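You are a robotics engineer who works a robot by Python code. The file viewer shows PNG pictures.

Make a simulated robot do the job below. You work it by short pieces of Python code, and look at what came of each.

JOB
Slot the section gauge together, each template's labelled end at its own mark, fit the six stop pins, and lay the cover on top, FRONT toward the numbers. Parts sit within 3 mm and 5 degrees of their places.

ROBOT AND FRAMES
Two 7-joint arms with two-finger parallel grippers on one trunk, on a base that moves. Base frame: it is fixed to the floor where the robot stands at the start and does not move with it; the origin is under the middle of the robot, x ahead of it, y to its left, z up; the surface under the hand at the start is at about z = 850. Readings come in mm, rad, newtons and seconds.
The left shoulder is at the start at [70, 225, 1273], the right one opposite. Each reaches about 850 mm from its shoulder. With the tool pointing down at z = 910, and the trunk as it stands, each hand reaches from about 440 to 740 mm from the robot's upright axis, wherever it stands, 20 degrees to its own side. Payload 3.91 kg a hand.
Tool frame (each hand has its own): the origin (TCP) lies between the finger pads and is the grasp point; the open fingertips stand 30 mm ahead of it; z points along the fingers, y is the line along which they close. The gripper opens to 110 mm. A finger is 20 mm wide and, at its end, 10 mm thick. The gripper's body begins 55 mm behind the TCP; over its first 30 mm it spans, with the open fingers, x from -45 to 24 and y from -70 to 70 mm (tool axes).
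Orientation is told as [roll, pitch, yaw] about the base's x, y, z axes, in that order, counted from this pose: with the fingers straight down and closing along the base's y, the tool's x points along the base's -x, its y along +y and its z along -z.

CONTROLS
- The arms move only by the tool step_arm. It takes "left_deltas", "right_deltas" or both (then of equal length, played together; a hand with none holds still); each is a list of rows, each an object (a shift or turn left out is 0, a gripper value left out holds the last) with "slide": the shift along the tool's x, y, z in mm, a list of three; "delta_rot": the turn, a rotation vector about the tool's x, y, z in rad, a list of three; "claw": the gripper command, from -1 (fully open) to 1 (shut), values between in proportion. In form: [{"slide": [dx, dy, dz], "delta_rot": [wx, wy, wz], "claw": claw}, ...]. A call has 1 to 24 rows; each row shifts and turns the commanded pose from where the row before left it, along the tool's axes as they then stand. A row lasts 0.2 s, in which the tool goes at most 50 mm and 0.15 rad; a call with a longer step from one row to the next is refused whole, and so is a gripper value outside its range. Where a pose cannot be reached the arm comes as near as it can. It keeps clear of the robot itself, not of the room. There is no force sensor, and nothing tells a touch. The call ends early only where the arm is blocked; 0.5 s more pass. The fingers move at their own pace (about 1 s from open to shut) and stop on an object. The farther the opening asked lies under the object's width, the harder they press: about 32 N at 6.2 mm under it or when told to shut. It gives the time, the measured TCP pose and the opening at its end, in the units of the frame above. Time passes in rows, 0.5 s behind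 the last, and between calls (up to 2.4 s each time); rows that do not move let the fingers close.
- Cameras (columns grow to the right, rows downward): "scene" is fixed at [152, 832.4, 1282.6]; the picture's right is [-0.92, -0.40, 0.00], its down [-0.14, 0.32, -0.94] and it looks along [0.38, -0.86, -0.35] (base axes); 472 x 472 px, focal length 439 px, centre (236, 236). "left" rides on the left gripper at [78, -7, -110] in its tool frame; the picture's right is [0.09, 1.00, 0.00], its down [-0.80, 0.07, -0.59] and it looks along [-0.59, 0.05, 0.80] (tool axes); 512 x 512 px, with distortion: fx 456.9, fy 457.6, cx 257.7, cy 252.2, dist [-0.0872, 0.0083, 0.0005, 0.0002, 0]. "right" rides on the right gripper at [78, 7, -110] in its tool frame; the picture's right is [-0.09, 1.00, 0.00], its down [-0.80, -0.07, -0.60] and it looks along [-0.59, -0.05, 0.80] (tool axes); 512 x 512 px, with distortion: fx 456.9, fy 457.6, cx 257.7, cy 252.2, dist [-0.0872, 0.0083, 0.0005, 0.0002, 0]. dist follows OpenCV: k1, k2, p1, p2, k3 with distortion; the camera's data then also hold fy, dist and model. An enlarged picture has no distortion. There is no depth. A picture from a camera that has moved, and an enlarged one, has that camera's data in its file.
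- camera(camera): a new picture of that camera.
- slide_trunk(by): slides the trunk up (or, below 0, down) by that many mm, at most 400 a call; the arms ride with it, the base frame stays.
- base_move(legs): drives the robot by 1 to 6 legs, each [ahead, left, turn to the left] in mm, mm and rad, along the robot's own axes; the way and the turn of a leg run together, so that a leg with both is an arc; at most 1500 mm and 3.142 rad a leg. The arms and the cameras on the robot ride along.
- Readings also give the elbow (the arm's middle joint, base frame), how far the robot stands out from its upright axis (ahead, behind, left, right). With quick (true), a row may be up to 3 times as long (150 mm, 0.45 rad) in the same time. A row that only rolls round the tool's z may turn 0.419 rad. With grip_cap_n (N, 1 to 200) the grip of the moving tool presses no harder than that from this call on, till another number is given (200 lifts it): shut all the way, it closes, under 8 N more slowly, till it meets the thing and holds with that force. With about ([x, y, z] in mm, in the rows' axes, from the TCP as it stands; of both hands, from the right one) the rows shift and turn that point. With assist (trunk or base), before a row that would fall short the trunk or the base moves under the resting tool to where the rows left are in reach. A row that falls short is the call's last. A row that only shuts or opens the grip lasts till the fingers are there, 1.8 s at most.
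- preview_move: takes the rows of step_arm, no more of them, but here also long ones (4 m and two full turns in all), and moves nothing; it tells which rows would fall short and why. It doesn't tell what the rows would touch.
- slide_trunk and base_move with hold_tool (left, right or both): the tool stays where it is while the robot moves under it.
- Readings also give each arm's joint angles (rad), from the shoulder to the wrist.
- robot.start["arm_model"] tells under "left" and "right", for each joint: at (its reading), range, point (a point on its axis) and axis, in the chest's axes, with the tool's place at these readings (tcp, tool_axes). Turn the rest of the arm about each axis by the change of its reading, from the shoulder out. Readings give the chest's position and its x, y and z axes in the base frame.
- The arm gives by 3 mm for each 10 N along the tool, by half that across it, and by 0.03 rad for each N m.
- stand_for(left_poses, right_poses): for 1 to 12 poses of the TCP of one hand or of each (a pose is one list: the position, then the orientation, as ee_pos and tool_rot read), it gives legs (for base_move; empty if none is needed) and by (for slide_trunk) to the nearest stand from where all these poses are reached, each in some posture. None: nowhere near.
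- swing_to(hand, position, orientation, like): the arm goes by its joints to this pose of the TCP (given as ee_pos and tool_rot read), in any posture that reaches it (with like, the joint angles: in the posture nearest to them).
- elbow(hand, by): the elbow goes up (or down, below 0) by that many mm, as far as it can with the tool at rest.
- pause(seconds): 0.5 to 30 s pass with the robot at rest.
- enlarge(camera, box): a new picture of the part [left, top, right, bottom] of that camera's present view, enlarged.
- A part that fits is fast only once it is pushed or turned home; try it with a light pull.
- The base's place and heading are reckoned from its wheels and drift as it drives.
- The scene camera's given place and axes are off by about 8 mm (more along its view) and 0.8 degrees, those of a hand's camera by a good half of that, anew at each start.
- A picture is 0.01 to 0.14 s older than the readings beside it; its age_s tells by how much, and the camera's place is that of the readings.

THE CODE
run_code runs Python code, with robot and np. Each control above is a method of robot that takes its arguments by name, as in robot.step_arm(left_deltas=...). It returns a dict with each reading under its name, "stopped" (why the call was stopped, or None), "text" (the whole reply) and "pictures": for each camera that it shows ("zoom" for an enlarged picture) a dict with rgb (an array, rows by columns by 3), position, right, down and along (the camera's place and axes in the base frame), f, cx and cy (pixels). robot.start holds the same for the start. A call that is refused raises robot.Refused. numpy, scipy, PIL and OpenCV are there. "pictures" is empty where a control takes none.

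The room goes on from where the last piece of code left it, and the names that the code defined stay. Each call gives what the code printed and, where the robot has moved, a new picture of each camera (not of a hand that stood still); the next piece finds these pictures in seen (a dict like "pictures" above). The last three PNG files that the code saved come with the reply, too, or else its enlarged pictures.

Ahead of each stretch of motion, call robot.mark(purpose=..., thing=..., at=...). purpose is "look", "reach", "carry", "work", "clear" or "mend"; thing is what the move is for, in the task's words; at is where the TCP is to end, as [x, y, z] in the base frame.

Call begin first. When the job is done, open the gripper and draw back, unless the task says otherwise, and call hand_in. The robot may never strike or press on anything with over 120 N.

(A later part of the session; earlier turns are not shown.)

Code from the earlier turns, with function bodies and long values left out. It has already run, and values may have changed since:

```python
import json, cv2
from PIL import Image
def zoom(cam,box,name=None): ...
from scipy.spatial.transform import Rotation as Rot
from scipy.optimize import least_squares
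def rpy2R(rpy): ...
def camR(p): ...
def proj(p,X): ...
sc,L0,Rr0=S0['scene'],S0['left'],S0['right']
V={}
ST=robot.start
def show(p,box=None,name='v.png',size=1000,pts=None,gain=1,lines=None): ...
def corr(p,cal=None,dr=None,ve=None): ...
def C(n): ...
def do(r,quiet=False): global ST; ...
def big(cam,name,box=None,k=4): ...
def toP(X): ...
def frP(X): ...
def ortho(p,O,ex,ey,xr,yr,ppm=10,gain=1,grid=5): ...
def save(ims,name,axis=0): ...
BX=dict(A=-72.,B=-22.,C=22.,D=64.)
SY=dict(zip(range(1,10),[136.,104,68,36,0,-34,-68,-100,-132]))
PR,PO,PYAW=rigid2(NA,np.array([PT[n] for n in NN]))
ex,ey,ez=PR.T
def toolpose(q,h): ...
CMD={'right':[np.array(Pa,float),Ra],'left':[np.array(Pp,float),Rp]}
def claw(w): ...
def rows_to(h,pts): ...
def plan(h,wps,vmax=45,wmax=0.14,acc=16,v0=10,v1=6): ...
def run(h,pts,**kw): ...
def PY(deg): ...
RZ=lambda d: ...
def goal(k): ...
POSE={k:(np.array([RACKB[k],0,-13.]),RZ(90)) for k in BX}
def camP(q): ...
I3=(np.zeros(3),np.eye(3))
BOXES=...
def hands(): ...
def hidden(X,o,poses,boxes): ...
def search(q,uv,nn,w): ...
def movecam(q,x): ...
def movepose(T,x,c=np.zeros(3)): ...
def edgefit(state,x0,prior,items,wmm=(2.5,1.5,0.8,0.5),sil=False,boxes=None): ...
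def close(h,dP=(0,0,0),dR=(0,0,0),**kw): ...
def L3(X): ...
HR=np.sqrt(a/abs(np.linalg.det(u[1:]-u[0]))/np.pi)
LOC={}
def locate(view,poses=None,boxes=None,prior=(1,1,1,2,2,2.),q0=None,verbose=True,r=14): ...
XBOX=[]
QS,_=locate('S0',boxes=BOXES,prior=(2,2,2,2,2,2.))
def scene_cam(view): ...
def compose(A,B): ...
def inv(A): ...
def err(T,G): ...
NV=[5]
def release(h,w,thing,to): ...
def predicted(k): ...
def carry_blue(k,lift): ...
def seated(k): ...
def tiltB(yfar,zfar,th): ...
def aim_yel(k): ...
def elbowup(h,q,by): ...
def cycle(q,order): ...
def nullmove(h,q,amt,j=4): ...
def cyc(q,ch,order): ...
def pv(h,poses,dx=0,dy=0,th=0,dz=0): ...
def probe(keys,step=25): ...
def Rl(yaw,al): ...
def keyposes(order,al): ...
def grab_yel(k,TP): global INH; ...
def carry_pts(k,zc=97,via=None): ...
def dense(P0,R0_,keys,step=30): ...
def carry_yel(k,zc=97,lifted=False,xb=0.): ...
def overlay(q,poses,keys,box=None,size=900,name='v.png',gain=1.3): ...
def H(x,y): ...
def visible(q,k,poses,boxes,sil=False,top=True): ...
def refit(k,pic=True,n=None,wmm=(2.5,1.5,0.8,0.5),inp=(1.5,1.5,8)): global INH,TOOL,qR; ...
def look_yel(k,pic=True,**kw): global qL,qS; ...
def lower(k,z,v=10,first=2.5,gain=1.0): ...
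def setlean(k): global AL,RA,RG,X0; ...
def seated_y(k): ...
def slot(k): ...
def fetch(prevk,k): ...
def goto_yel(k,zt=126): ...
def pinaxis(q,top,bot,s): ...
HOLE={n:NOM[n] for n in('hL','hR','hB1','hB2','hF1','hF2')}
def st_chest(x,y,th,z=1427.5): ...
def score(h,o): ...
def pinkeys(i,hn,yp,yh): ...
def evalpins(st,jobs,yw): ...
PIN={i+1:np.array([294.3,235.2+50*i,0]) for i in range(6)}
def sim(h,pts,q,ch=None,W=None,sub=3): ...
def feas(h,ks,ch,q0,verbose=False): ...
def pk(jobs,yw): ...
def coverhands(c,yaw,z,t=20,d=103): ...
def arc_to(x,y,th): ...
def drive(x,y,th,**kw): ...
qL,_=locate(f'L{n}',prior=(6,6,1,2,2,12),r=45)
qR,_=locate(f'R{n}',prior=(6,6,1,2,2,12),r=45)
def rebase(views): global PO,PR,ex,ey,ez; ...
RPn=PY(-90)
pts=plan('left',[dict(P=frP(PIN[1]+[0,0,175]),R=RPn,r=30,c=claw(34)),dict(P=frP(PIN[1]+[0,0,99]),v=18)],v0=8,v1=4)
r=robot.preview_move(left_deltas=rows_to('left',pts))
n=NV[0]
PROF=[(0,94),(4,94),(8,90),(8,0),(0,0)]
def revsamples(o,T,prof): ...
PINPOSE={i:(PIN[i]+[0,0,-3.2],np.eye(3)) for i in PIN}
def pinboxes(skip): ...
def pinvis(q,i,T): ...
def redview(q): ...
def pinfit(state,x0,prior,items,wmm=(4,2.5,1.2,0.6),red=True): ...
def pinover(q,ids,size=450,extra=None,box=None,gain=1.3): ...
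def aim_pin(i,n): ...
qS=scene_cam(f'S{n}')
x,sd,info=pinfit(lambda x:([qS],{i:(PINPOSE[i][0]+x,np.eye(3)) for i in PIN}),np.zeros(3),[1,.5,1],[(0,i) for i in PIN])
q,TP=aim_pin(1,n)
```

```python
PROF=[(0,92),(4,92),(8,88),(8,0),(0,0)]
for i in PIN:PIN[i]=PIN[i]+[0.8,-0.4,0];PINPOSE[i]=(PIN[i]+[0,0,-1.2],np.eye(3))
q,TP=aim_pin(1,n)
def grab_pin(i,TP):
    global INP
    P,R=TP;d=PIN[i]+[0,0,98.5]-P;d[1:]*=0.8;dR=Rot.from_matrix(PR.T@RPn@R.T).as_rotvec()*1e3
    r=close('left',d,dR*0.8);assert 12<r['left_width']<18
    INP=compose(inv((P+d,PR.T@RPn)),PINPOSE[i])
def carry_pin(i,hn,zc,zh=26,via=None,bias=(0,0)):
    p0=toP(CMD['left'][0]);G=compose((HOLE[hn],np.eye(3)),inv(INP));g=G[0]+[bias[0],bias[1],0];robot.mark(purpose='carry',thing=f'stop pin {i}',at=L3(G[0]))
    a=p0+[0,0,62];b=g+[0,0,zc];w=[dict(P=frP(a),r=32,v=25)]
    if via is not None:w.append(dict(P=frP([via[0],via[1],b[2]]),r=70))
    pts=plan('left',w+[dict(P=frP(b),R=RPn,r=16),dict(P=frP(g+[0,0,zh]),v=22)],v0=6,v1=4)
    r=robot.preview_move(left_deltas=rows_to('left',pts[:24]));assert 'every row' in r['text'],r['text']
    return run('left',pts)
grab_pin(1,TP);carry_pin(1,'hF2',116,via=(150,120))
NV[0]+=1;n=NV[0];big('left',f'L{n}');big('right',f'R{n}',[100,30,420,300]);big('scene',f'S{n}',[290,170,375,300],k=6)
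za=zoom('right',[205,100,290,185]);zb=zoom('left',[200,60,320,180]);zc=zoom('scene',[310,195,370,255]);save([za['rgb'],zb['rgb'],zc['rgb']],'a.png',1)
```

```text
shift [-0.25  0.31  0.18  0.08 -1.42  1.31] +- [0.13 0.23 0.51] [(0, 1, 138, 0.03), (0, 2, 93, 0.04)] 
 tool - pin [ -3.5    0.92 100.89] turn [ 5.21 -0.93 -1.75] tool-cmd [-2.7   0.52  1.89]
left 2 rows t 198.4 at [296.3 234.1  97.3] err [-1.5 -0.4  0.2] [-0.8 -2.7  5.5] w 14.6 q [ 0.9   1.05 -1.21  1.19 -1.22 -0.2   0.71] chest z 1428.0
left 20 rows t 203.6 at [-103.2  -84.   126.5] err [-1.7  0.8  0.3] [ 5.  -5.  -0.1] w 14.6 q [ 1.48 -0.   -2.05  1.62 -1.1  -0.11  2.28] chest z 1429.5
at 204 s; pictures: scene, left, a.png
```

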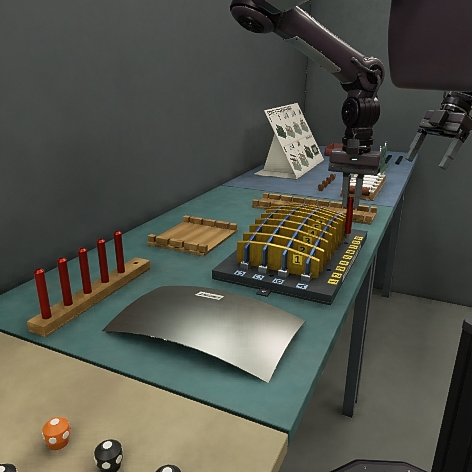

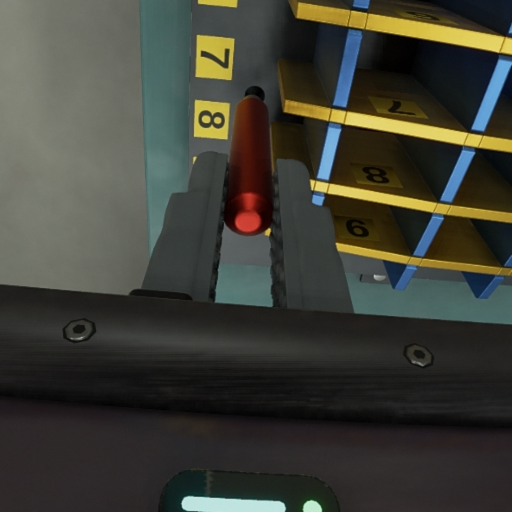

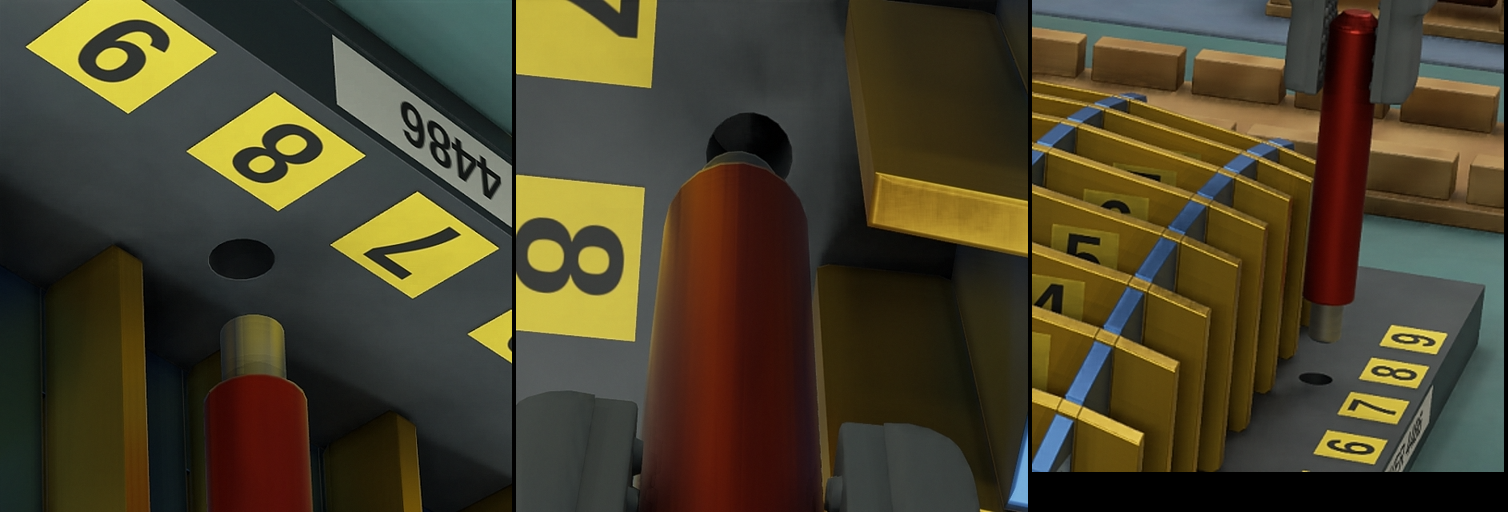

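```python
def fit_held(i,hn,n,pic=True,prior=(2,2,1.5,20,20)):
    global qL,qR,qS
    q0=camP(C(f'L{n}'));PINPOSE[i]=compose(toolpose(q0,'left'),INP);XBOX[:]=pinboxes(None)
    qL,okL=locate(f'L{n}',verbose=False,prior=(1.2,1.2,1,1.5,1.5,1.5));qR,okR=locate(f'R{n}',verbose=False);qS=scene_cam(f'S{n}')
    T0=compose(toolpose(qL,'left'),INP);cams=[qL,qR,qS];c=np.array([0,0,80.])
    mk=lambda x:movepose(T0,np.r_[x,0],c)
    x,sd,info=pinfit(lambda x:(cams,{i:mk(x)}),np.zeros(5),prior,[(j,i) for j in range(3)],wmm=(3,2,1.2,0.6));T=mk(x);PINPOSE[i]=T
    tip=T[0]+T[1]@[0,0,-14]-HOLE[hn];print('pin',i,hn,'tip',tip,'tilt',T[1][:2,2]*1e3,'x',x.round(1),'+-',sd.round(2),[a[2:] for a in info],okL,okR,'tool-cmd',(toolpose(qL,'left')[0]-toP(CMD['left'][0])).round(1))
    ring=HOLE[hn]+HR*np.array([[np.cos(t),np.sin(t),0] for t in np.linspace(0,6.28,16)])
    if pic:save([pinover(q,[i],420,ring) for q in cams],'a.png',1)
    else:Image.fromarray(np.zeros((8,8,3),np.uint8)).save('a.png')
    return T
T=fit_held(1,'hF2',n)
v=qR['position']-T[0];v[2]=0;v/=np.linalg.norm(v);v2=qS['position']-T[0];v2[2]=0;v2/=np.linalg.norm(v2)
save([ortho(qR,T[0],np.cross([0,0,1],v),T[1][:,2],(-12,12),(-22,6),20,1.3,2),ortho(qS,T[0],np.cross([0,0,1],v2),T[1][:,2],(-12,12),(-22,6),20,1.3,2)],'b.png',1)
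print(np.degrees(np.arctan2((qR['position']-T[0])[2],np.linalg.norm((qR['position']-T[0])[:2]))),np.degrees(np.arctan2((qS['position']-T[0])[2],np.linalg.norm((qS['position']-T[0])[:2]))))
```

```text
pin 1 hF2 tip [-1.3  -0.13 13.98] tilt [-0.96 -4.38] x [-0.3 -0.9  1.4  0.7  3.7] +- [0.09 0.13 0.07 2.16 1.59] [(85, 0.04), (122, 0.09), (124, 0.31)] True True tool-cmd [-1.2  0.2  0.5]
34.210868222980395 20.033671483161747
at 204 s; pictures: a.png, b.png
```

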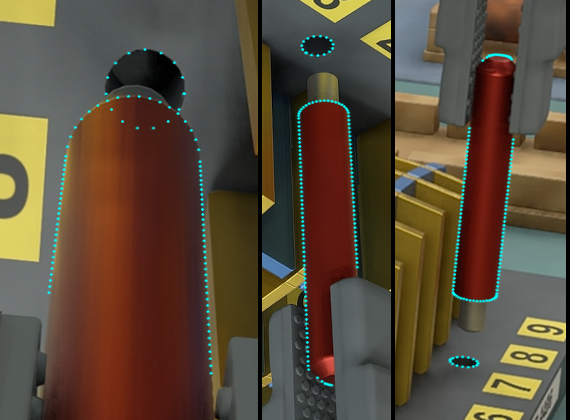

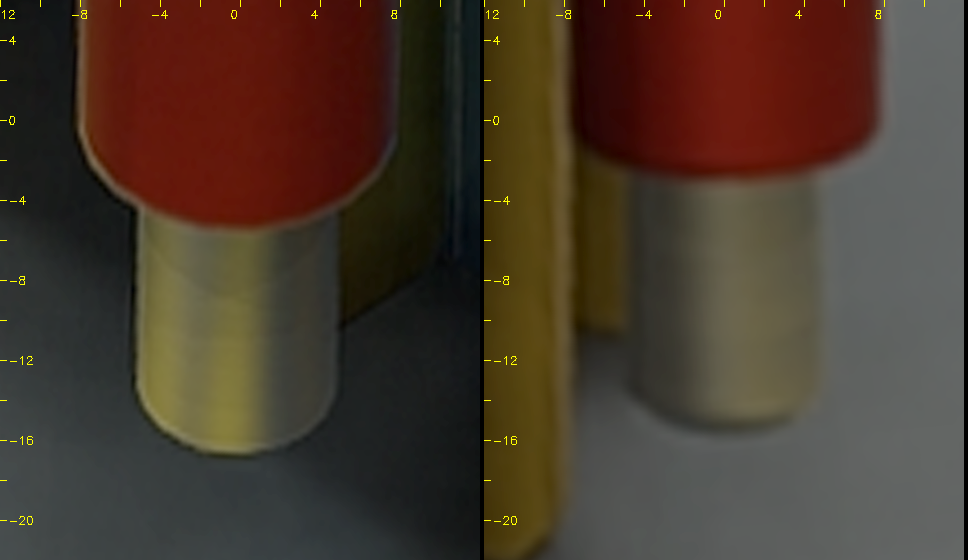

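```python
PROF=[(0,92),(4,92),(8,88),(8,0),(5,0),(5,-13.2),(4.2,-14),(0,-14)]
def tipoff(i,hn):T=PINPOSE[i];return T[0]+T[1]@[0,0,-14]-HOLE[hn]
def move_pin(i,hn,z,gain=0.9,v=7,first=0.6):
    global INP
    T=PINPOSE[i];INP=compose(inv(toolpose(qL,'left')),T);tip=tipoff(i,hn);o=tip+HOLE[hn];P,R=CMD['left'];tp=toP(P)
    w=np.cross(T[1][:,2],[0,0,1])*gain;dR=Rot.from_rotvec(w).as_matrix();p1=o+dR@(tp-o)-gain*np.array([tip[0],tip[1],0]);R1=PR@dR@PR.T@R
    a=[(frP(p1-[0,0,first*.3]),R1,None),(frP(p1-[0,0,first]),R1,None)];keep=CMD['left'];CMD['left']=[a[-1][0],R1]
    b=plan('left',[dict(P=frP(p1-[0,0,tip[2]-z]),v=v)],v0=2,v1=2,acc=3);CMD['left']=keep
    return run('left',a+b)
def look_pin(i,hn,pic=True):
    NV[0]+=1;n=NV[0];big('left',f'L{n}');u=proj(dict(corr(dict(sc,cam='scene',stand=0)),**{k:QS[k] for k in('position','right','down','along')}),HOLE[hn]+[0,0,55])[0]
    big('right',f'R{n}',[100,30,420,300]);big('scene',f'S{n}',[int(u[0])-39,int(u[1])-55,int(u[0])+39,int(u[1])+55],k=6)
    for old in[m for m in V if m.rstrip('r')[1:].isdigit() and 4<int(m.rstrip('r')[1:])<n-2]:V.pop(old)
    return fit_held(i,hn,n,pic)
robot.mark(purpose='carry',thing='stop pin 1',at=L3(HOLE['hF2']+[0,0,99]))
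r=move_pin(1,'hF2',2.0,first=3);T=look_pin(1,'hF2')
```

```text
left 5 rows t 205.1 at [-101.5  -85.   114.8] err [-1.3 -0.7  0.6] [ 8.9 -5.9 -2.1] w 14.6 q [ 1.46 -0.01 -2.06  1.59 -1.09 -0.13  2.26] chest z 1429.5
pin 1 hF2 tip [-0.9   0.28  2.11] tilt [-3.22 -7.71] x [-0.1 -0.1  0.1  3.  -1.8] +- [0.05 0.1  0.06 1.47 0.85] [(119, 0.07), (148, 0.08), (173, 0.24)] True True tool-cmd [-2.2 -0.1  0.5]
at 205 s; pictures: scene, left, a.png
```

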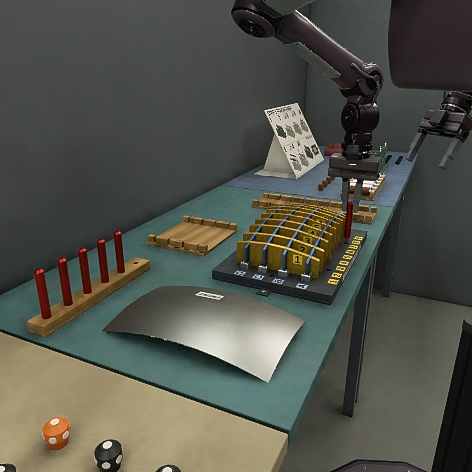

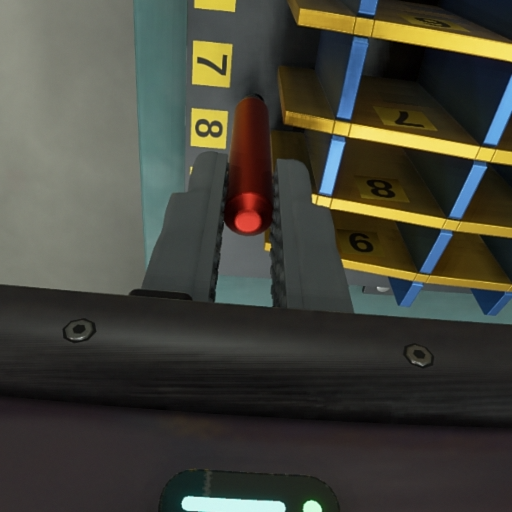

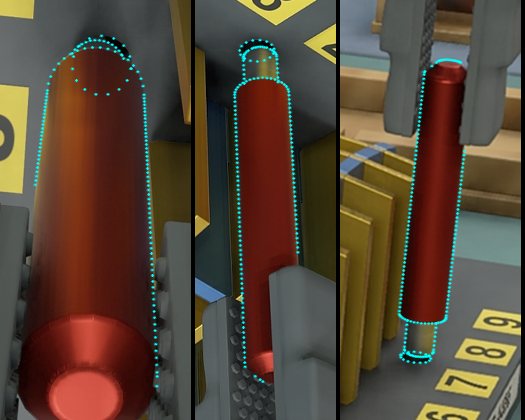

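```python
def move_pin(i,hn,z,gain=0.9,v=7,first=0.6,tg=0.):
    global INP
    T=PINPOSE[i];INP=compose(inv(toolpose(qL,'left')),T);tip=tipoff(i,hn);o=tip+HOLE[hn];P,R=CMD['left'];tp=toP(P)
    w=np.cross(T[1][:,2],[0,0,1])*tg;dR=Rot.from_rotvec(w).as_matrix();p1=o+dR@(tp-o)-gain*np.array([tip[0],tip[1],0]);R1=PR@dR@PR.T@R
    a=[(frP(p1-[0,0,first*.3]),R1,None),(frP(p1-[0,0,first]),R1,None)] if gain>0 else [];keep=CMD['left']
    if a:CMD['left']=[a[-1][0],R1]
    b=plan('left',[dict(P=frP(p1-[0,0,tip[2]-z]),v=v)],v0=1.5,v1=1.5,acc=3);CMD['left']=keep
    return run('left',a+b)
r=move_pin(1,'hF2',-3.0,v=2.5);T=look_pin(1,'hF2')
```

```text
left 4 rows t 206.4 at [-102.   -85.1  108.4] err [-2.6 -0.6 -0.7] [ 6.9  0.1 -1.1] w 14.6 q [ 1.45 -0.01 -2.07  1.57 -1.07 -0.13  2.24] chest z 1429.5
pin 1 hF2 tip [-0.23 -0.42 -3.73] tilt [ 3.31 -2.24] x [ 0.2  0.3 -0.1 -5.   1.9] +- [0.08 0.12 0.08 2.07 1.42] [(110, 0.07), (126, 0.08), (135, 0.31)] True True tool-cmd [-1.8 -0.4 -0.1]
at 206 s; pictures: scene, left, a.png
```

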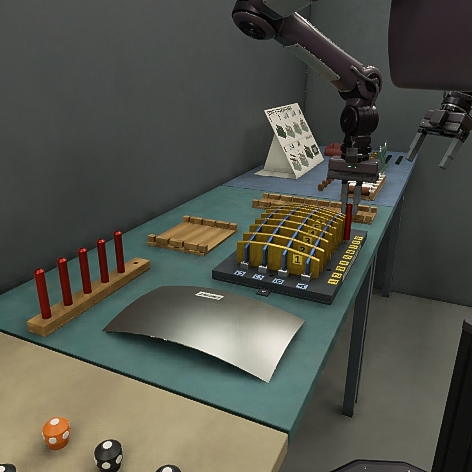

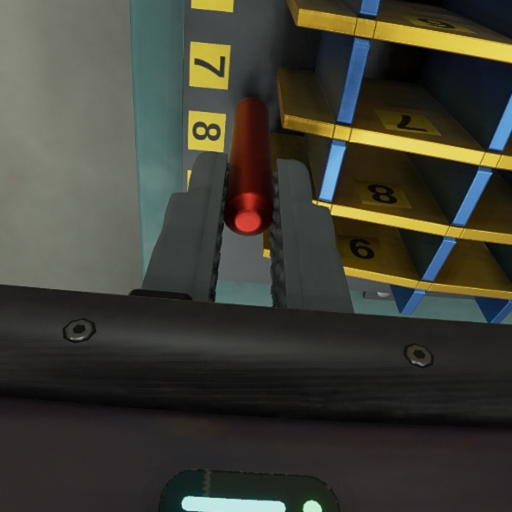

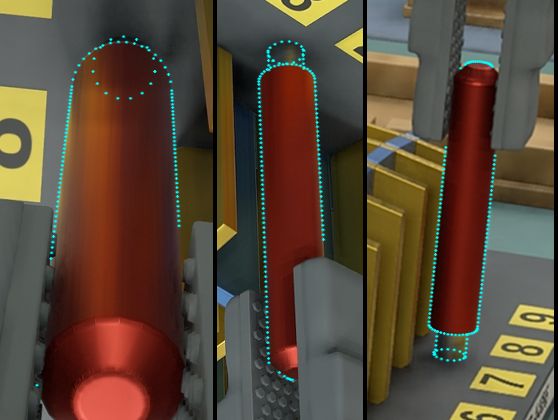

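```python
robot.mark(purpose='work',thing='stop pin 1',at=L3(HOLE['hF2']+[0,0,99]))
r=move_pin(1,'hF2',-17.0,gain=0,v=5);T=look_pin(1,'hF2')
za=zoom('right',[205,100,290,185]);zc=zoom('scene',[320,205,370,255]);save([za['rgb'],zc['rgb']],'b.png',1)
```

```text
left 4 rows t 207.4 at [-101.4  -85.2   99.2] err [-2.  -0.6  3.3] [ 6.9  0.1 -1.1] w 14.6 q [ 1.42 -0.02 -2.08  1.54 -1.06 -0.13  2.22] chest z 1428.8
pin 1 hF2 tip [ -0.14  -0.28 -13.71] tilt [ 2.79 -5.59] x [-0.1 -0.2  0.   3.5 -1.4] +- [0.08 0.12 0.07 2.17 1.51] [(85, 0.05), (119, 0.07), (123, 0.25)] True True tool-cmd [-1.7 -0.3  3.2]
at 207 s; pictures: scene, left, a.png, b.png
```

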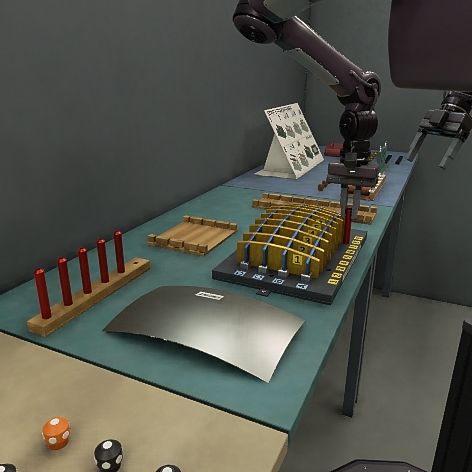

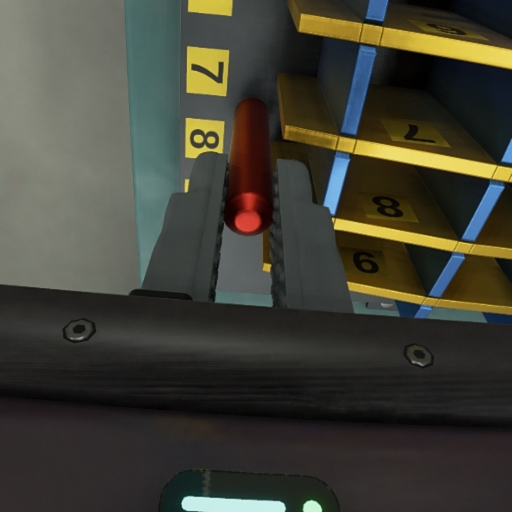

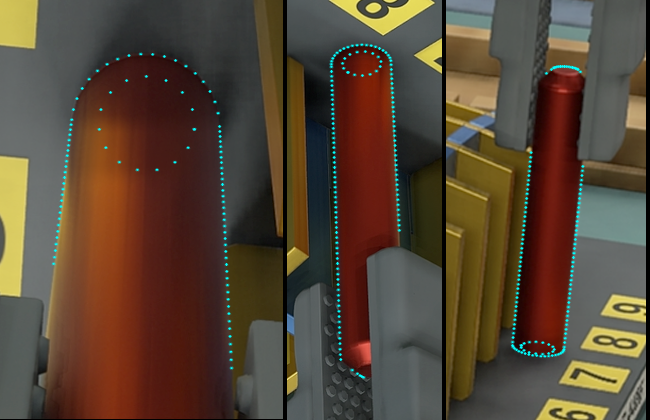

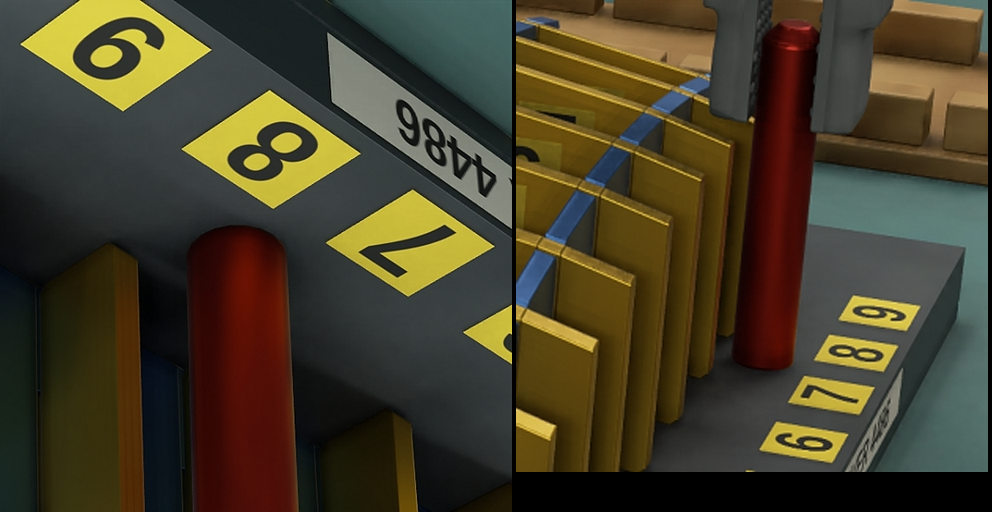

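```python
def pin_seated(i,hn):
    t=tipoff(i,hn);return abs(t[2]+14)<0.9 and np.abs(t[:2]).max()<0.9
def goto_pin(i,off=(2.2,-0.3,-1)):
    p0=toP(CMD['left'][0]);g=PIN[i]+[0,0,98.5]+off;robot.mark(purpose='reach',thing=f'stop pin {i}',at=L3(g))
    pts=plan('left',[dict(P=frP([p0[0],p0[1],152]),r=22,v=25),dict(P=frP([g[0],g[1],152]),R=RPn,r=22),dict(P=frP(g),v=18)],v0=8,v1=4)
    r=robot.preview_move(left_deltas=rows_to('left',pts[:24]));assert 'every row' in r['text'],r['text']
    run('left',pts);NV[0]+=1;n=NV[0];big('left',f'L{n}',[150,0,400,300]);q,TP=aim_pin(i,n)
    assert np.abs((TP[0]-PIN[i])[:2]).max()<5.5
    return TP
def next_pin(j,hj,i,hn,zc,via=None,bias=(1.2,0)):
    assert pin_seated(j,hj);PINPOSE[j]=(HOLE[hj].copy(),np.eye(3))
    release('left',32,f'stop pin {j}',HOLE[hj]+[0,0,150])
    TP=goto_pin(i);grab_pin(i,TP);carry_pin(i,hn,zc,zh=16.5,via=via,bias=bias);return look_pin(i,hn)
T=next_pin(1,'hF2',2,'hR',116,via=(175,90))
```

```text
left 1 rows t 208.5 at [-100.8  -86.2   95. ] err [-1.3 -1.7 -0.9] [ 0.9 -3.9 -0.1] w 31.4 q [ 1.42 -0.02 -2.09  1.55 -1.05 -0.15  2.23] chest z 1428.3
left 19 rows t 213.4 at [294.8 282.2  98.7] err [-2.5 -2.3  1.2] [ 1.  -4.  -3.1] w 31.4 q [ 1.46  1.14 -2.12  1.31 -0.93  0.1   0.88] chest z 1427.7
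shift [ 0.2   0.97  0.57  0.06 -0.16  1.5 ] +- [0.13 0.25 0.55] [(0, 2, 138, 0.02), (0, 3, 46, 0.11)] 
 tool - pin [ 0.23 -1.07 99.02] turn [ 1.79 -4.88 -1.67] tool-cmd [-1.97 -0.77  1.52]
left 2 rows t 214.2 at [295.  282.8  99.1] err [-2.1 -2.6  2. ] [ 3.4 -1.9  3.5] w 14.5 q [ 1.46  1.14 -2.12  1.31 -0.93  0.11  0.89] chest z 1427.7
left 21 rows t 219.5 at [   0.9 -166.1  115.7] err [-0.3 -1.4 -0.6] [2.  2.  4.9] w 14.5 q [ 1.44 -0.09 -2.04  1.08 -1.11  0.09  1.89] chest z 1425.7
pin 2 hR tip [-0.13 -1.04  2.77] tilt [ 0.61 -0.88] x [-0.5  0.3  0.1 -1.  -1.7] +- [0.09 0.38 0.08 4.49 1.34] [(110, 0.09), (55, 0.03), (61, 0.25)] False True tool-cmd [-0.7 -1.5  0.2]
at 220 s; pictures: scene, left, a.png
```

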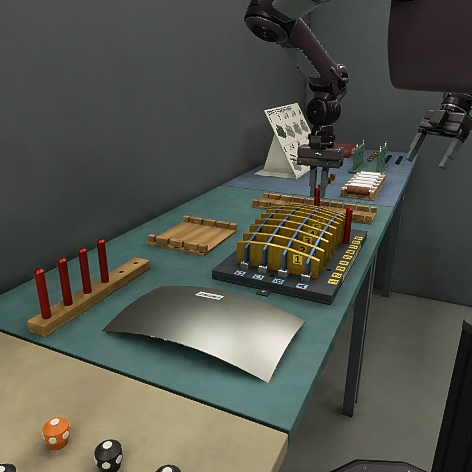

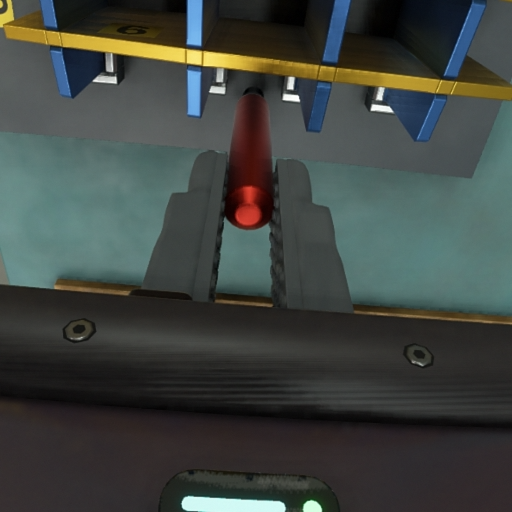

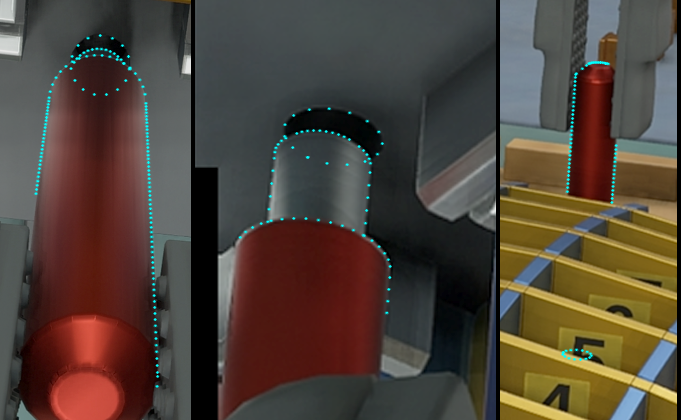

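```python
def hidden_by_pin(X,o,T):
    a=(X-T[0])@T[1];c=(o-T[0])@T[1];Q=a[:,None]+(c-a)[:,None]*np.linspace(0,0.6,200)[None,:,None];r=np.hypot(Q[...,0],Q[...,1])
    return (((r<8.7)&(Q[...,2]>-0.5)&(Q[...,2]<92))|((r<5.7)&(Q[...,2]>-14.5)&(Q[...,2]<0))).any(1)
def onhole(q,hn,T,others):
    th=np.linspace(0,2*np.pi,60,endpoint=False);X=HOLE[hn]+HR*np.c_[np.cos(th),np.sin(th),0*th];D=np.c_[-np.sin(th),np.cos(th),0*th]
    uv=proj(q,X);Hh,W=q['rgb'].shape[:2];m=(uv[:,0]>20)&(uv[:,0]<W-20)&(uv[:,1]>25)&(uv[:,1]<Hh-20)
    m&=~hidden_by_pin(X,q['position'],T)&~hidden(X+[0,0,.1],q['position'],POSE,BOXES+hands()+others)
    if m.sum()<10:return q,None
    X,D=X[m],D[m];x=np.zeros(2);ppm=q['f']/np.linalg.norm(X[0]-q['position'])
    for w in(1.2,0.6,0.4):
        c=movecam(q,np.r_[x,0,0,0,0]);uv=proj(c,X);d=proj(c,X+.1*D)-uv;d/=np.linalg.norm(d,axis=1)[:,None];nn=np.c_[-d[:,1],d[:,0]];so,ok=search(c,uv,nn,max(2,w*ppm));mm=uv+nn*so[:,None]
        f=lambda x:np.r_[((proj(movecam(q,np.r_[x,0,0,0,0]),X)-mm)*nn).sum(1)[ok]/(0.1*ppm),x/0.8];x=least_squares(f,x,loss='cauchy').x
    return movecam(q,np.r_[x,0,0,0,0]),(int(ok.sum()),x.round(2).tolist())
def fit_held(i,hn,n,pic=True,prior=(2,2,1.5,12,12)):
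    global qL,qR,qS
    q0=camP(C(f'L{n}'));PINPOSE[i]=compose(toolpose(q0,'left'),INP);XBOX[:]=pinboxes(None)
    qL,okL=locate(f'L{n}',verbose=False,prior=(1.2,1.2,1,1.5,1.5,1.5));qR,okR=locate(f'R{n}',verbose=False);qS=scene_cam(f'S{n}')
    if not okL or hn in('hB1','hB2'):
        ks=[k for k in POSE if k in BX or abs(SY[k]-HOLE[hn][1])<70];q1=qL
        x,sd,info=edgefit(lambda x:([movecam(q1,x)],POSE),np.zeros(6),np.array([1,1,.7,1.5,1.5,1.5]),[(0,k) for k in ks],(2,1.2,.7),boxes=BOXES+hands()+XBOX);qL=movecam(q1,x)
    T0=compose(toolpose(qL,'left'),INP);qL,hl=onhole(qL,hn,T0,pinboxes(i))
    T0=compose(toolpose(qL,'left'),INP);cams=[qL,qR,qS];c=np.array([0,0,80.])
    mk=lambda x:movepose(T0,np.r_[x,0],c)
    x,sd,info=pinfit(lambda x:(cams,{i:mk(x)}),np.zeros(5),prior,[(j,i) for j in range(3)],wmm=(3,2,1.2,0.6));T=mk(x);PINPOSE[i]=T
    tip=T[0]+T[1]@[0,0,-14]-HOLE[hn];print('pin',i,hn,'tip',tip,'tilt',T[1][:2,2]*1e3,'x',x.round(1),'+-',sd[:3].round(2),[a[2:] for a in info],okL,hl,'tool-cmd',(toolpose(qL,'left')[0]-toP(CMD['left'][0])).round(1))
    ring=HOLE[hn]+HR*np.array([[np.cos(t),np.sin(t),0] for t in np.linspace(0,6.28,16)])
    if pic:save([pinover(q,[i],380,ring) for q in cams],'a.png',1)
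    else:Image.fromarray(np.zeros((8,8,3),np.uint8)).save('a.png')
    return T
T=fit_held(2,'hR',NV[0])
def set_pin(i,hn):
    for attempt in range(3):
        t=tipoff(i,hn)
        if t[2]<-1.8:break
        assert np.abs(t[:2]).max()<3 and t[2]>-1.8
        if np.linalg.norm(t[:2])>1.3 and t[2]>1.8:move_pin(i,hn,1.0,v=2.5,first=0.4)
        else:
            assert t[2]>0.4,'resting on the rim'
            move_pin(i,hn,-3.0,v=2.5)
        look_pin(i,hn,False)
    assert tipoff(i,hn)[2]<-1.8
    robot.mark(purpose='work',thing=f'stop pin {i}',at=L3(HOLE[hn]+[0,0,99]))
    move_pin(i,hn,-16.5,gain=0,v=5);look_pin(i,hn);assert pin_seated(i,hn)
```

```text
pin 2 hR tip [-0.02 -1.02  2.72] tilt [ 0.78 -2.93] x [-0.5  0.3  0.1  1.7 -1.7] +- [0.08 0.36 0.08] [(115, 0.11), (54, 0.07), (61, 0.3)] False (28, [0.04, 0.17]) tool-cmd [-0.6 -1.6  0.1]
at 220 s; pictures: a.png
```

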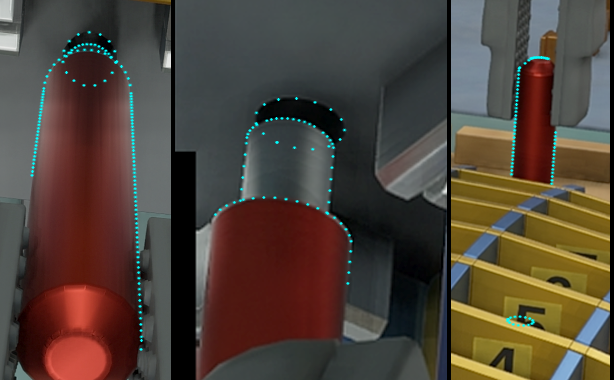

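```python
set_pin(2,'hR')
T=next_pin(2,'hR',3,'hF1',92,via=(130,232))
```

```text
left 5 rows t 220.8 at [  -0.1 -166.3  111.4] err [-1.3 -2.5  0.8] [ 4.  -2.   4.9] w 14.5 q [ 1.43 -0.1  -2.04  1.07 -1.1   0.08  1.89] chest z 1425.7
pin 2 hR tip [-0.22 -0.19 -2.81] tilt [ 0.96 -8.63] x [ 0.2 -0.6 -0.3  4.8  4.1] +- [0.14 0.51 0.16] [(86, 0.11), (36, 0.36), (53, 0.13)] False None tool-cmd [-1.1 -1.7  0.6]
left 4 rows t 221.9 at [   0.6 -164.1   99.7] err [-0.6 -0.3  2.8] [ 4.  -4.   4.9] w 14.5 q [ 1.4  -0.11 -2.05  1.04 -1.08  0.08  1.87] chest z 1425.3
pin 2 hR tip [ -0.09  -0.34 -14.14] tilt [-5.54  0.36] x [-0.1  0.5  0.2 -8.2 -4.7] +- [0.11 0.45 0.14] [(101, 0.07), (36, 0.45), (38, 0.06)] False None tool-cmd [-1.5 -1.5  2.8]
left 1 rows t 222.7 at [  -1.1 -165.4   96.8] err [-2.3 -1.6 -0.1] [ 5.  -2.   2.9] w 31.7 q [ 1.4  -0.11 -2.06  1.03 -1.08  0.07  1.87] chest z 1426.7
left 20 rows t 227.8 at [297.  332.1  99.2] err [-0.3 -2.4  1.7] [ 4.  -2.   4.9] w 31.7 q [ 1.45  1.23 -2.12  1.3  -0.92  0.12  0.79] chest z 1428.0
shift [ 0.26  1.06  1.01 -0.32 -0.18  0.77] +- [0.13 0.25 0.55] [(0, 3, 138, 0.02), (0, 4, 45, 0.1)] 
 tool - pin [ 2.39 -0.96 99.92] turn [ 3.06 -3.1   5.21] tool-cmd [ 0.19 -0.66  2.42]
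left 2 rows t 228.7 at [293.9 332.8  98.2] err [-1.1 -2.5  1.8] [ 2.4 -2.5  0. ] w 14.4 q [ 1.45  1.24 -2.12  1.31 -0.91  0.12  0.78] chest z 1428.0
left 18 rows t 233.4 at [-101.8   82.4  117. ] err [-1.5 -2.4  0.5] [5.  1.  3.9] w 14.4 q [ 1.36  0.46 -2.08  2.14 -1.15 -0.48  2.29] chest z 1425.8
pin 3 hF1 tip [ 0.33 -1.01  4.91] tilt [3.35 2.51] x [ 0.1  0.3  1.6 -6.5  2.4] +- [0.07 0.19 0.06] [(121, 0.1), (128, 0.11), (157, 0.28)] True (24, [0.01, 0.02]) tool-cmd [-0.7 -1.2  0.8]
at 233 s; pictures: scene, left, a.png
```

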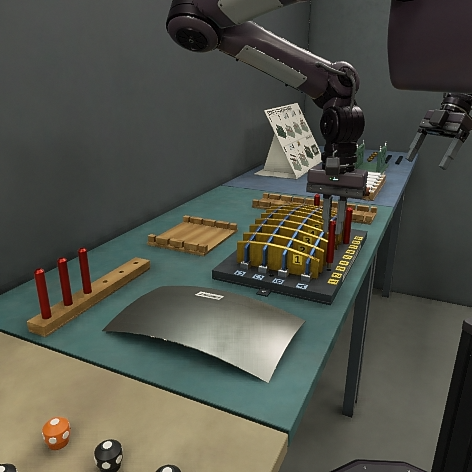

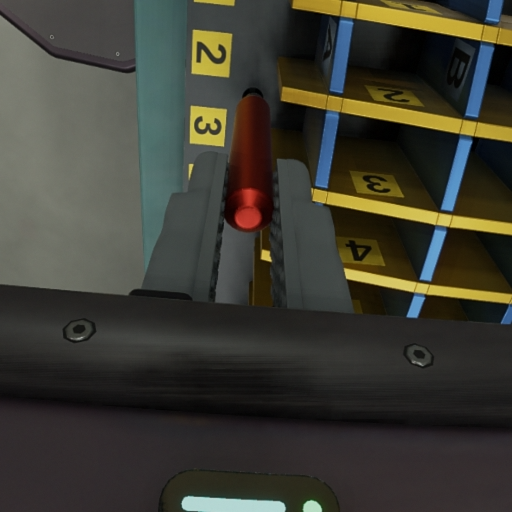

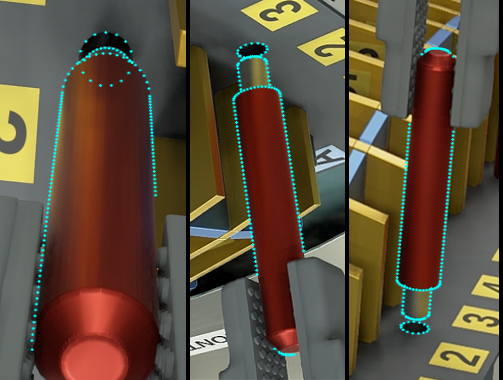

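```python
set_pin(3,'hF1')
T=next_pin(3,'hF1',4,'hB2',52,via=(200,0),bias=(0.9,1.0))
```

```text
left 6 rows t 235.0 at [-102.5   84.5  109.2] err [-1.9 -1.2  0.6] [7.  1.  3.9] w 14.4 q [ 1.34  0.45 -2.09  2.12 -1.13 -0.49  2.28] chest z 1425.8
pin 3 hF1 tip [-0.22 -0.16 -2.97] tilt [-2.65 -0.52] x [-0.4 -0.2 -0.1  1.4 -5.2] +- [0.09 0.18 0.06] [(106, 0.06), (121, 0.18), (134, 0.17)] True None tool-cmd [-1.1 -1.3  1. ]
left 4 rows t 236.0 at [-100.5   84.4   98.1] err [ 0.1 -1.3  3. ] [ 0.  -1.   3.9] w 14.4 q [ 1.32  0.46 -2.1   2.09 -1.1  -0.51  2.24] chest z 1426.0
pin 3 hF1 tip [  0.05  -0.04 -13.71] tilt [-4.26  4.46] x [-0.1 -0.  -0.2  0.9 -0.9] +- [0.04 0.12 0.06] [(105, 0.06), (124, 0.16), (136, 0.12)] True None tool-cmd [-1.  -0.6  3.9]
left 1 rows t 237.1 at [-102.3   85.    95.6] err [-1.7 -0.7  0.5] [ 2.  -1.   3.9] w 31.4 q [ 1.31  0.46 -2.1   2.09 -1.09 -0.52  2.23] chest z 1425.8
left 18 rows t 241.8 at [295.5 380.9  96.3] err [-1.8 -3.6 -1.2] [ 2.  -3.   1.9] w 31.4 q [ 1.42  1.32 -2.1   1.28 -0.91  0.14  0.68] chest z 1427.6
shift [ 0.14  0.72  1.14 -0.22 -0.03  1.31] +- [0.13 0.25 0.57] [(0, 4, 138, 0.03), (0, 5, 32, 0.05)] 
 tool - pin [ 0.52 -2.38 97.93] turn [ 2.02 -2.22  3.84] tool-cmd [-1.68 -2.08  0.43]
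left 2 rows t 242.7 at [294.8 385.   99.8] err [-2.  -1.4  1.8] [ 4.6 -1.8  3.9] w 14.7 q [ 1.42  1.33 -2.1   1.28 -0.91  0.14  0.68] chest z 1427.6
left 17 rows t 247.3 at [102.8 -85.4 118.2] err [ 0.4 -1.   2.1] [ 1.  -2.   2.9] w 14.7 q [ 1.39  0.27 -1.9   1.23 -1.15 -0.04  1.64] chest z 1430.0
pin 4 hB2 tip [0.56 0.28 3.35] tilt [ 1.08 -2.46] x [-0.2 -1.1  0.1  3.1  2.4] +- [0.11 0.37 0.14] [(122, 0.08), (56, 0.11)] False None tool-cmd [-0.1  0.1  0.8]
at 247 s; pictures: scene, left, a.png
```

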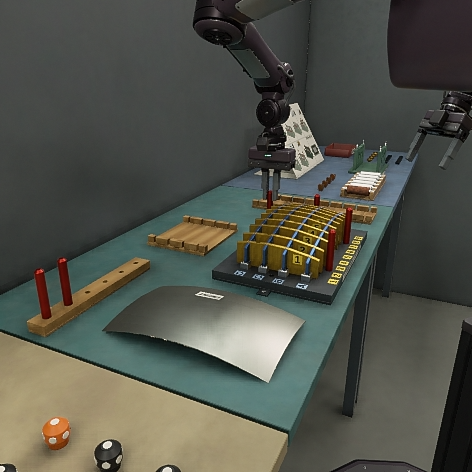

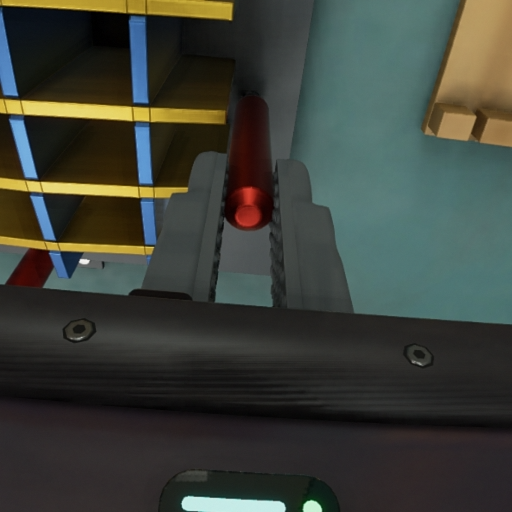

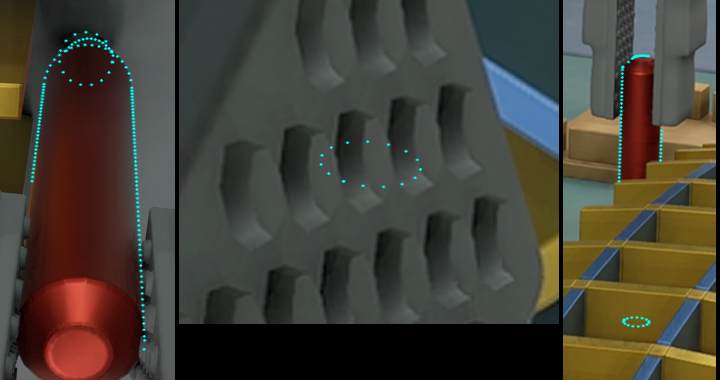

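```python
def rimcheck(i,hn):
    z=zoom('left',[215,70,295,150]);z.update({k:qL[k] for k in('position','right','down','along')})
    th=np.linspace(0,6.28,30);ring=HOLE[hn]+HR*np.c_[np.cos(th),np.sin(th),0*th];T=PINPOSE[i];S,_=revsamples(z['position'],T,PROF)
    im=cv2.resize((255*(z['rgb']/255.)**0.5).astype(np.uint8),None,fx=2,fy=2,interpolation=cv2.INTER_CUBIC);im0=im.copy()
    for X,c in((ring,(255,255,0)),(S@T[1].T+T[0],(0,255,255))):
        for u,v in proj(z,X)*2+0.5:cv2.circle(im,(int(u*16),int(v*16)),16,c,-1,cv2.LINE_AA,4)
    save([im0[100:560,250:750],im[100:560,250:750]],'a.png',1)
rimcheck(4,'hB2')
```

```text
at 247 s; pictures: a.png
```

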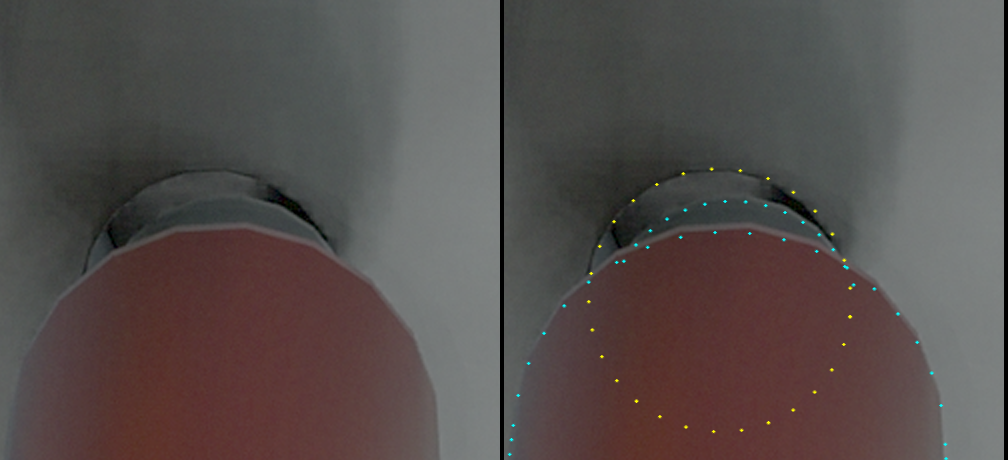

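```python
PINPOSE[4]=(PINPOSE[4][0]+[0,0.15,0],PINPOSE[4][1])
set_pin(4,'hB2')
T=next_pin(4,'hB2',5,'hB1',52,via=(205,175),bias=(0.7,0.9));rimcheck(5,'hB1')
```

```text
left 5 rows t 248.5 at [101.4 -84.8 110.1] err [-0.5  0.1  0.3] [ 1.  -2.   2.9] w 14.7 q [ 1.38  0.26 -1.91  1.2  -1.14 -0.04  1.63] chest z 1430.0
pin 4 hB2 tip [-0.48 -0.24 -3.51] tilt [ 2.78 -5.9 ] x [0.  0.  0.6 2.6 2.3] +- [0.18 0.53 0.18] [(76, 0.04), (45, 0.09)] False None tool-cmd [-0.5 -0.5 -0.3]
left 4 rows t 249.6 at [100.5 -86.1  99.2] err [-1.4 -1.2  2.4] [ 4.  -4.   5.9] w 14.7 q [ 1.36  0.24 -1.92  1.17 -1.13 -0.05  1.62] chest z 1428.1
pin 4 hB2 tip [ -0.35  -0.49 -14.49] tilt [  5.42 -14.23] x [ 0.4 -0.7 -0.6  6.5  4.8] +- [0.07 0.4  0.13] [(110, 0.1), (23, 0.08)] False None tool-cmd [-0.6 -0.9  2.3]
left 1 rows t 250.5 at [100.9 -86.1  96.5] err [-1.  -1.3 -0.3] [ 5.  -4.   5.9] w 31.3 q [ 1.35  0.24 -1.92  1.17 -1.12 -0.05  1.62] chest z 1429.1
left 19 rows t 255.3 at [296.  433.   98.9] err [-1.3 -1.5  1.4] [ 4.  -4.   5.9] w 31.3 q [ 1.38  1.39 -2.08  1.22 -0.89  0.18  0.58] chest z 1429.4
shift [-0.09  1.41  1.03 -0.18 -0.31  0.95] +- [0.13 0.25 0.56] [(0, 5, 138, 0.03), (0, 6, 48, 0.14)] 
 tool - pin [ 1.5  -0.84 99.45] turn [ 2.79 -4.26  5.86] tool-cmd [-0.7  -0.54  1.95]
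left 2 rows t 256.7 at [295.6 432.4  98.1] err [-0.2 -2.8  1.3] [1.2 2.6 1.5] w 14.5 q [ 1.37  1.39 -2.08  1.22 -0.89  0.2   0.56] chest z 1429.4
left 15 rows t 260.9 at [100.2  85.2 119.1] err [-2.  -0.5  2.7] [ 2.   3.  -3.1] w 14.5 q [ 1.41  0.82 -1.96  1.8  -1.1  -0.22  1.61] chest z 1427.7
pin 5 hB1 tip [-0.89  1.06  3.96] tilt [  5.39 -10.66] x [ 0.  -0.   0.4 10.4  1.5] +- [0.09 0.24 0.11] [(114, 0.07), (4, 0.32), (70, 0.07)] False (17, [0.21, -0.02]) tool-cmd [-1.  -0.8  1.1]
at 261 s; pictures: scene, left, a.png
```

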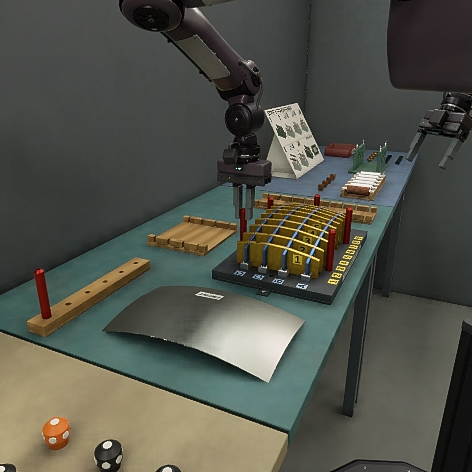

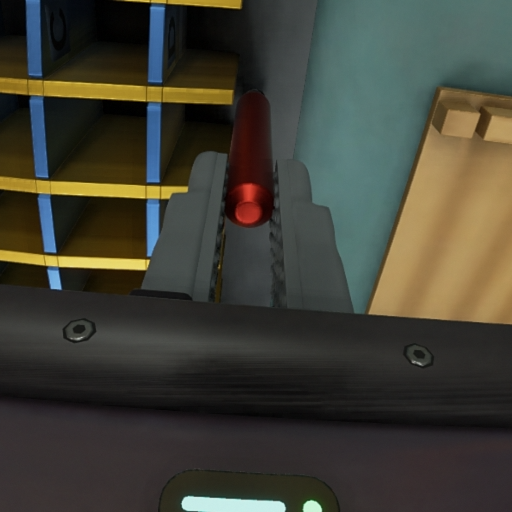

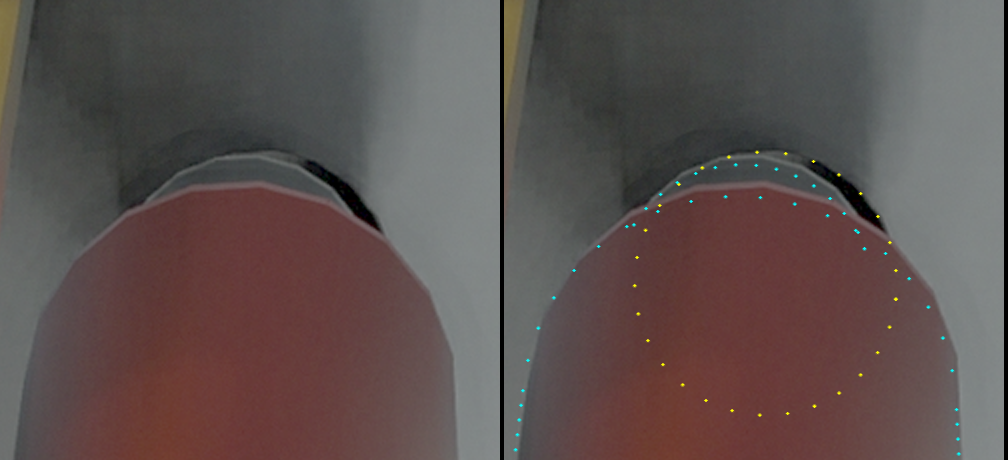

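```python
PINPOSE[5]=(PINPOSE[5][0]+[0,0.4,0],PINPOSE[5][1])
move_pin(5,'hB1',1.3,v=2.5,first=0.6);look_pin(5,'hB1',False);rimcheck(5,'hB1')
```

```text
left 3 rows t 262.0 at [101.   81.1 115.2] err [-2.  -3.3  1.4] [ 2.   3.  -3.1] w 14.5 q [ 1.4   0.81 -1.96  1.78 -1.09 -0.22  1.6 ] chest z 1427.7
pin 5 hB1 tip [ 0.17 -0.29  0.33] tilt [  8.2  -12.22] x [ 0.3 -0.1  0.2  1.3  3.4] +- [0.07 0.2  0.1 ] [(126, 0.08), (8, 0.65), (68, 0.07)] False None tool-cmd [-0.8 -1.4 -0.1]
at 262 s; pictures: scene, left, a.png
```

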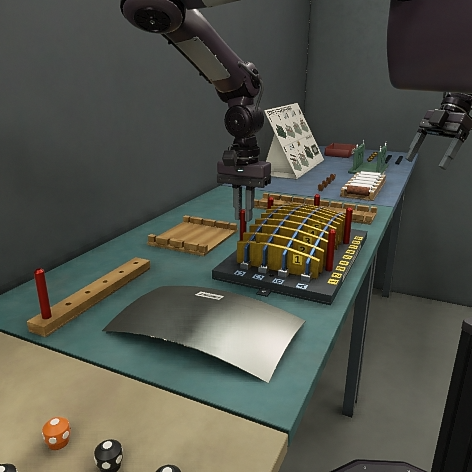

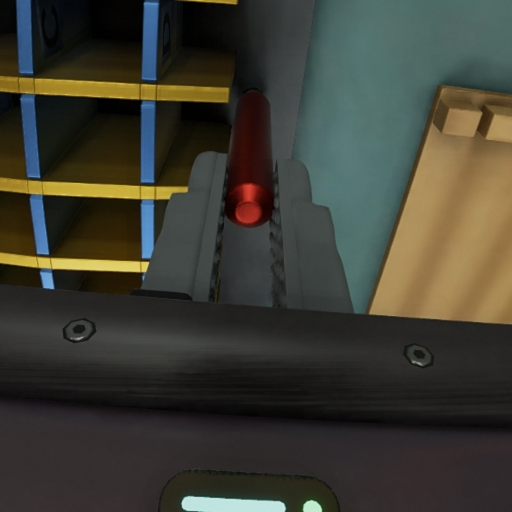

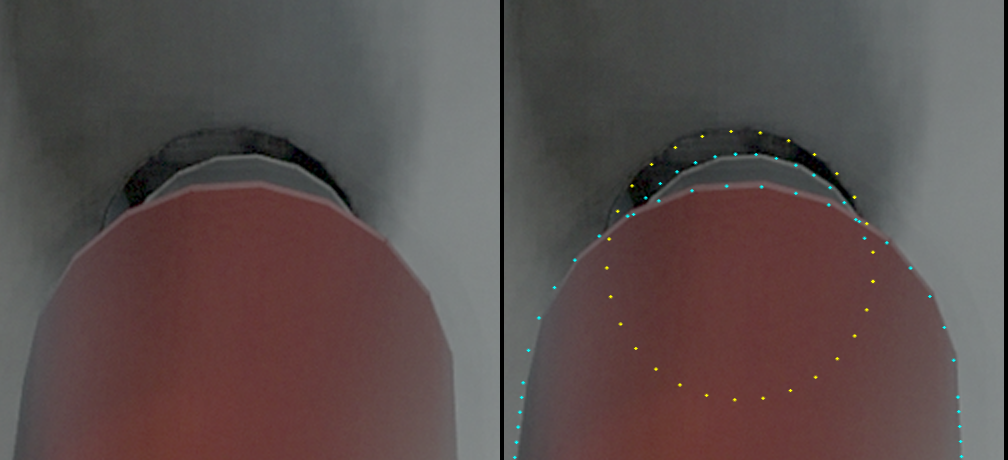

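```python
PINPOSE[5]=(PINPOSE[5][0]+[0.3,-0.1,0],PINPOSE[5][1])
move_pin(5,'hB1',-3.0,gain=0.7,v=2.5,first=0.2);look_pin(5,'hB1',False)
assert tipoff(5,'hB1')[2]<-1.8
set_pin(5,'hB1')
T=next_pin(5,'hB1',6,'hL',58,via=(70,290),bias=(0.9,0.5))
```

```text
left 4 rows t 263.0 at [101.5  83.3 111.6] err [-1.1 -1.4  1.2] [ 2.   1.  -3.1] w 14.5 q [ 1.4   0.81 -1.96  1.78 -1.08 -0.22  1.59] chest z 1427.7
pin 5 hB1 tip [-0.22  0.08 -1.46] tilt [ 1.81 -8.55] x [-0.8  0.5  1.  -3.6 -6.3] +- [0.13 0.3  0.14] [(98, 0.11), (5, 0.35), (70, 0.05)] False None tool-cmd [-0.9 -1.3  0.5]
Traceback (most recent call last):
  File "code88", line 3, in <module>
    assert tipoff(5,'hB1')[2]<-1.8
           ^^^^^^^^^^^^^^^^^^^^^^^
AssertionError
at 263 s; pictures: scene, left, a.png
```

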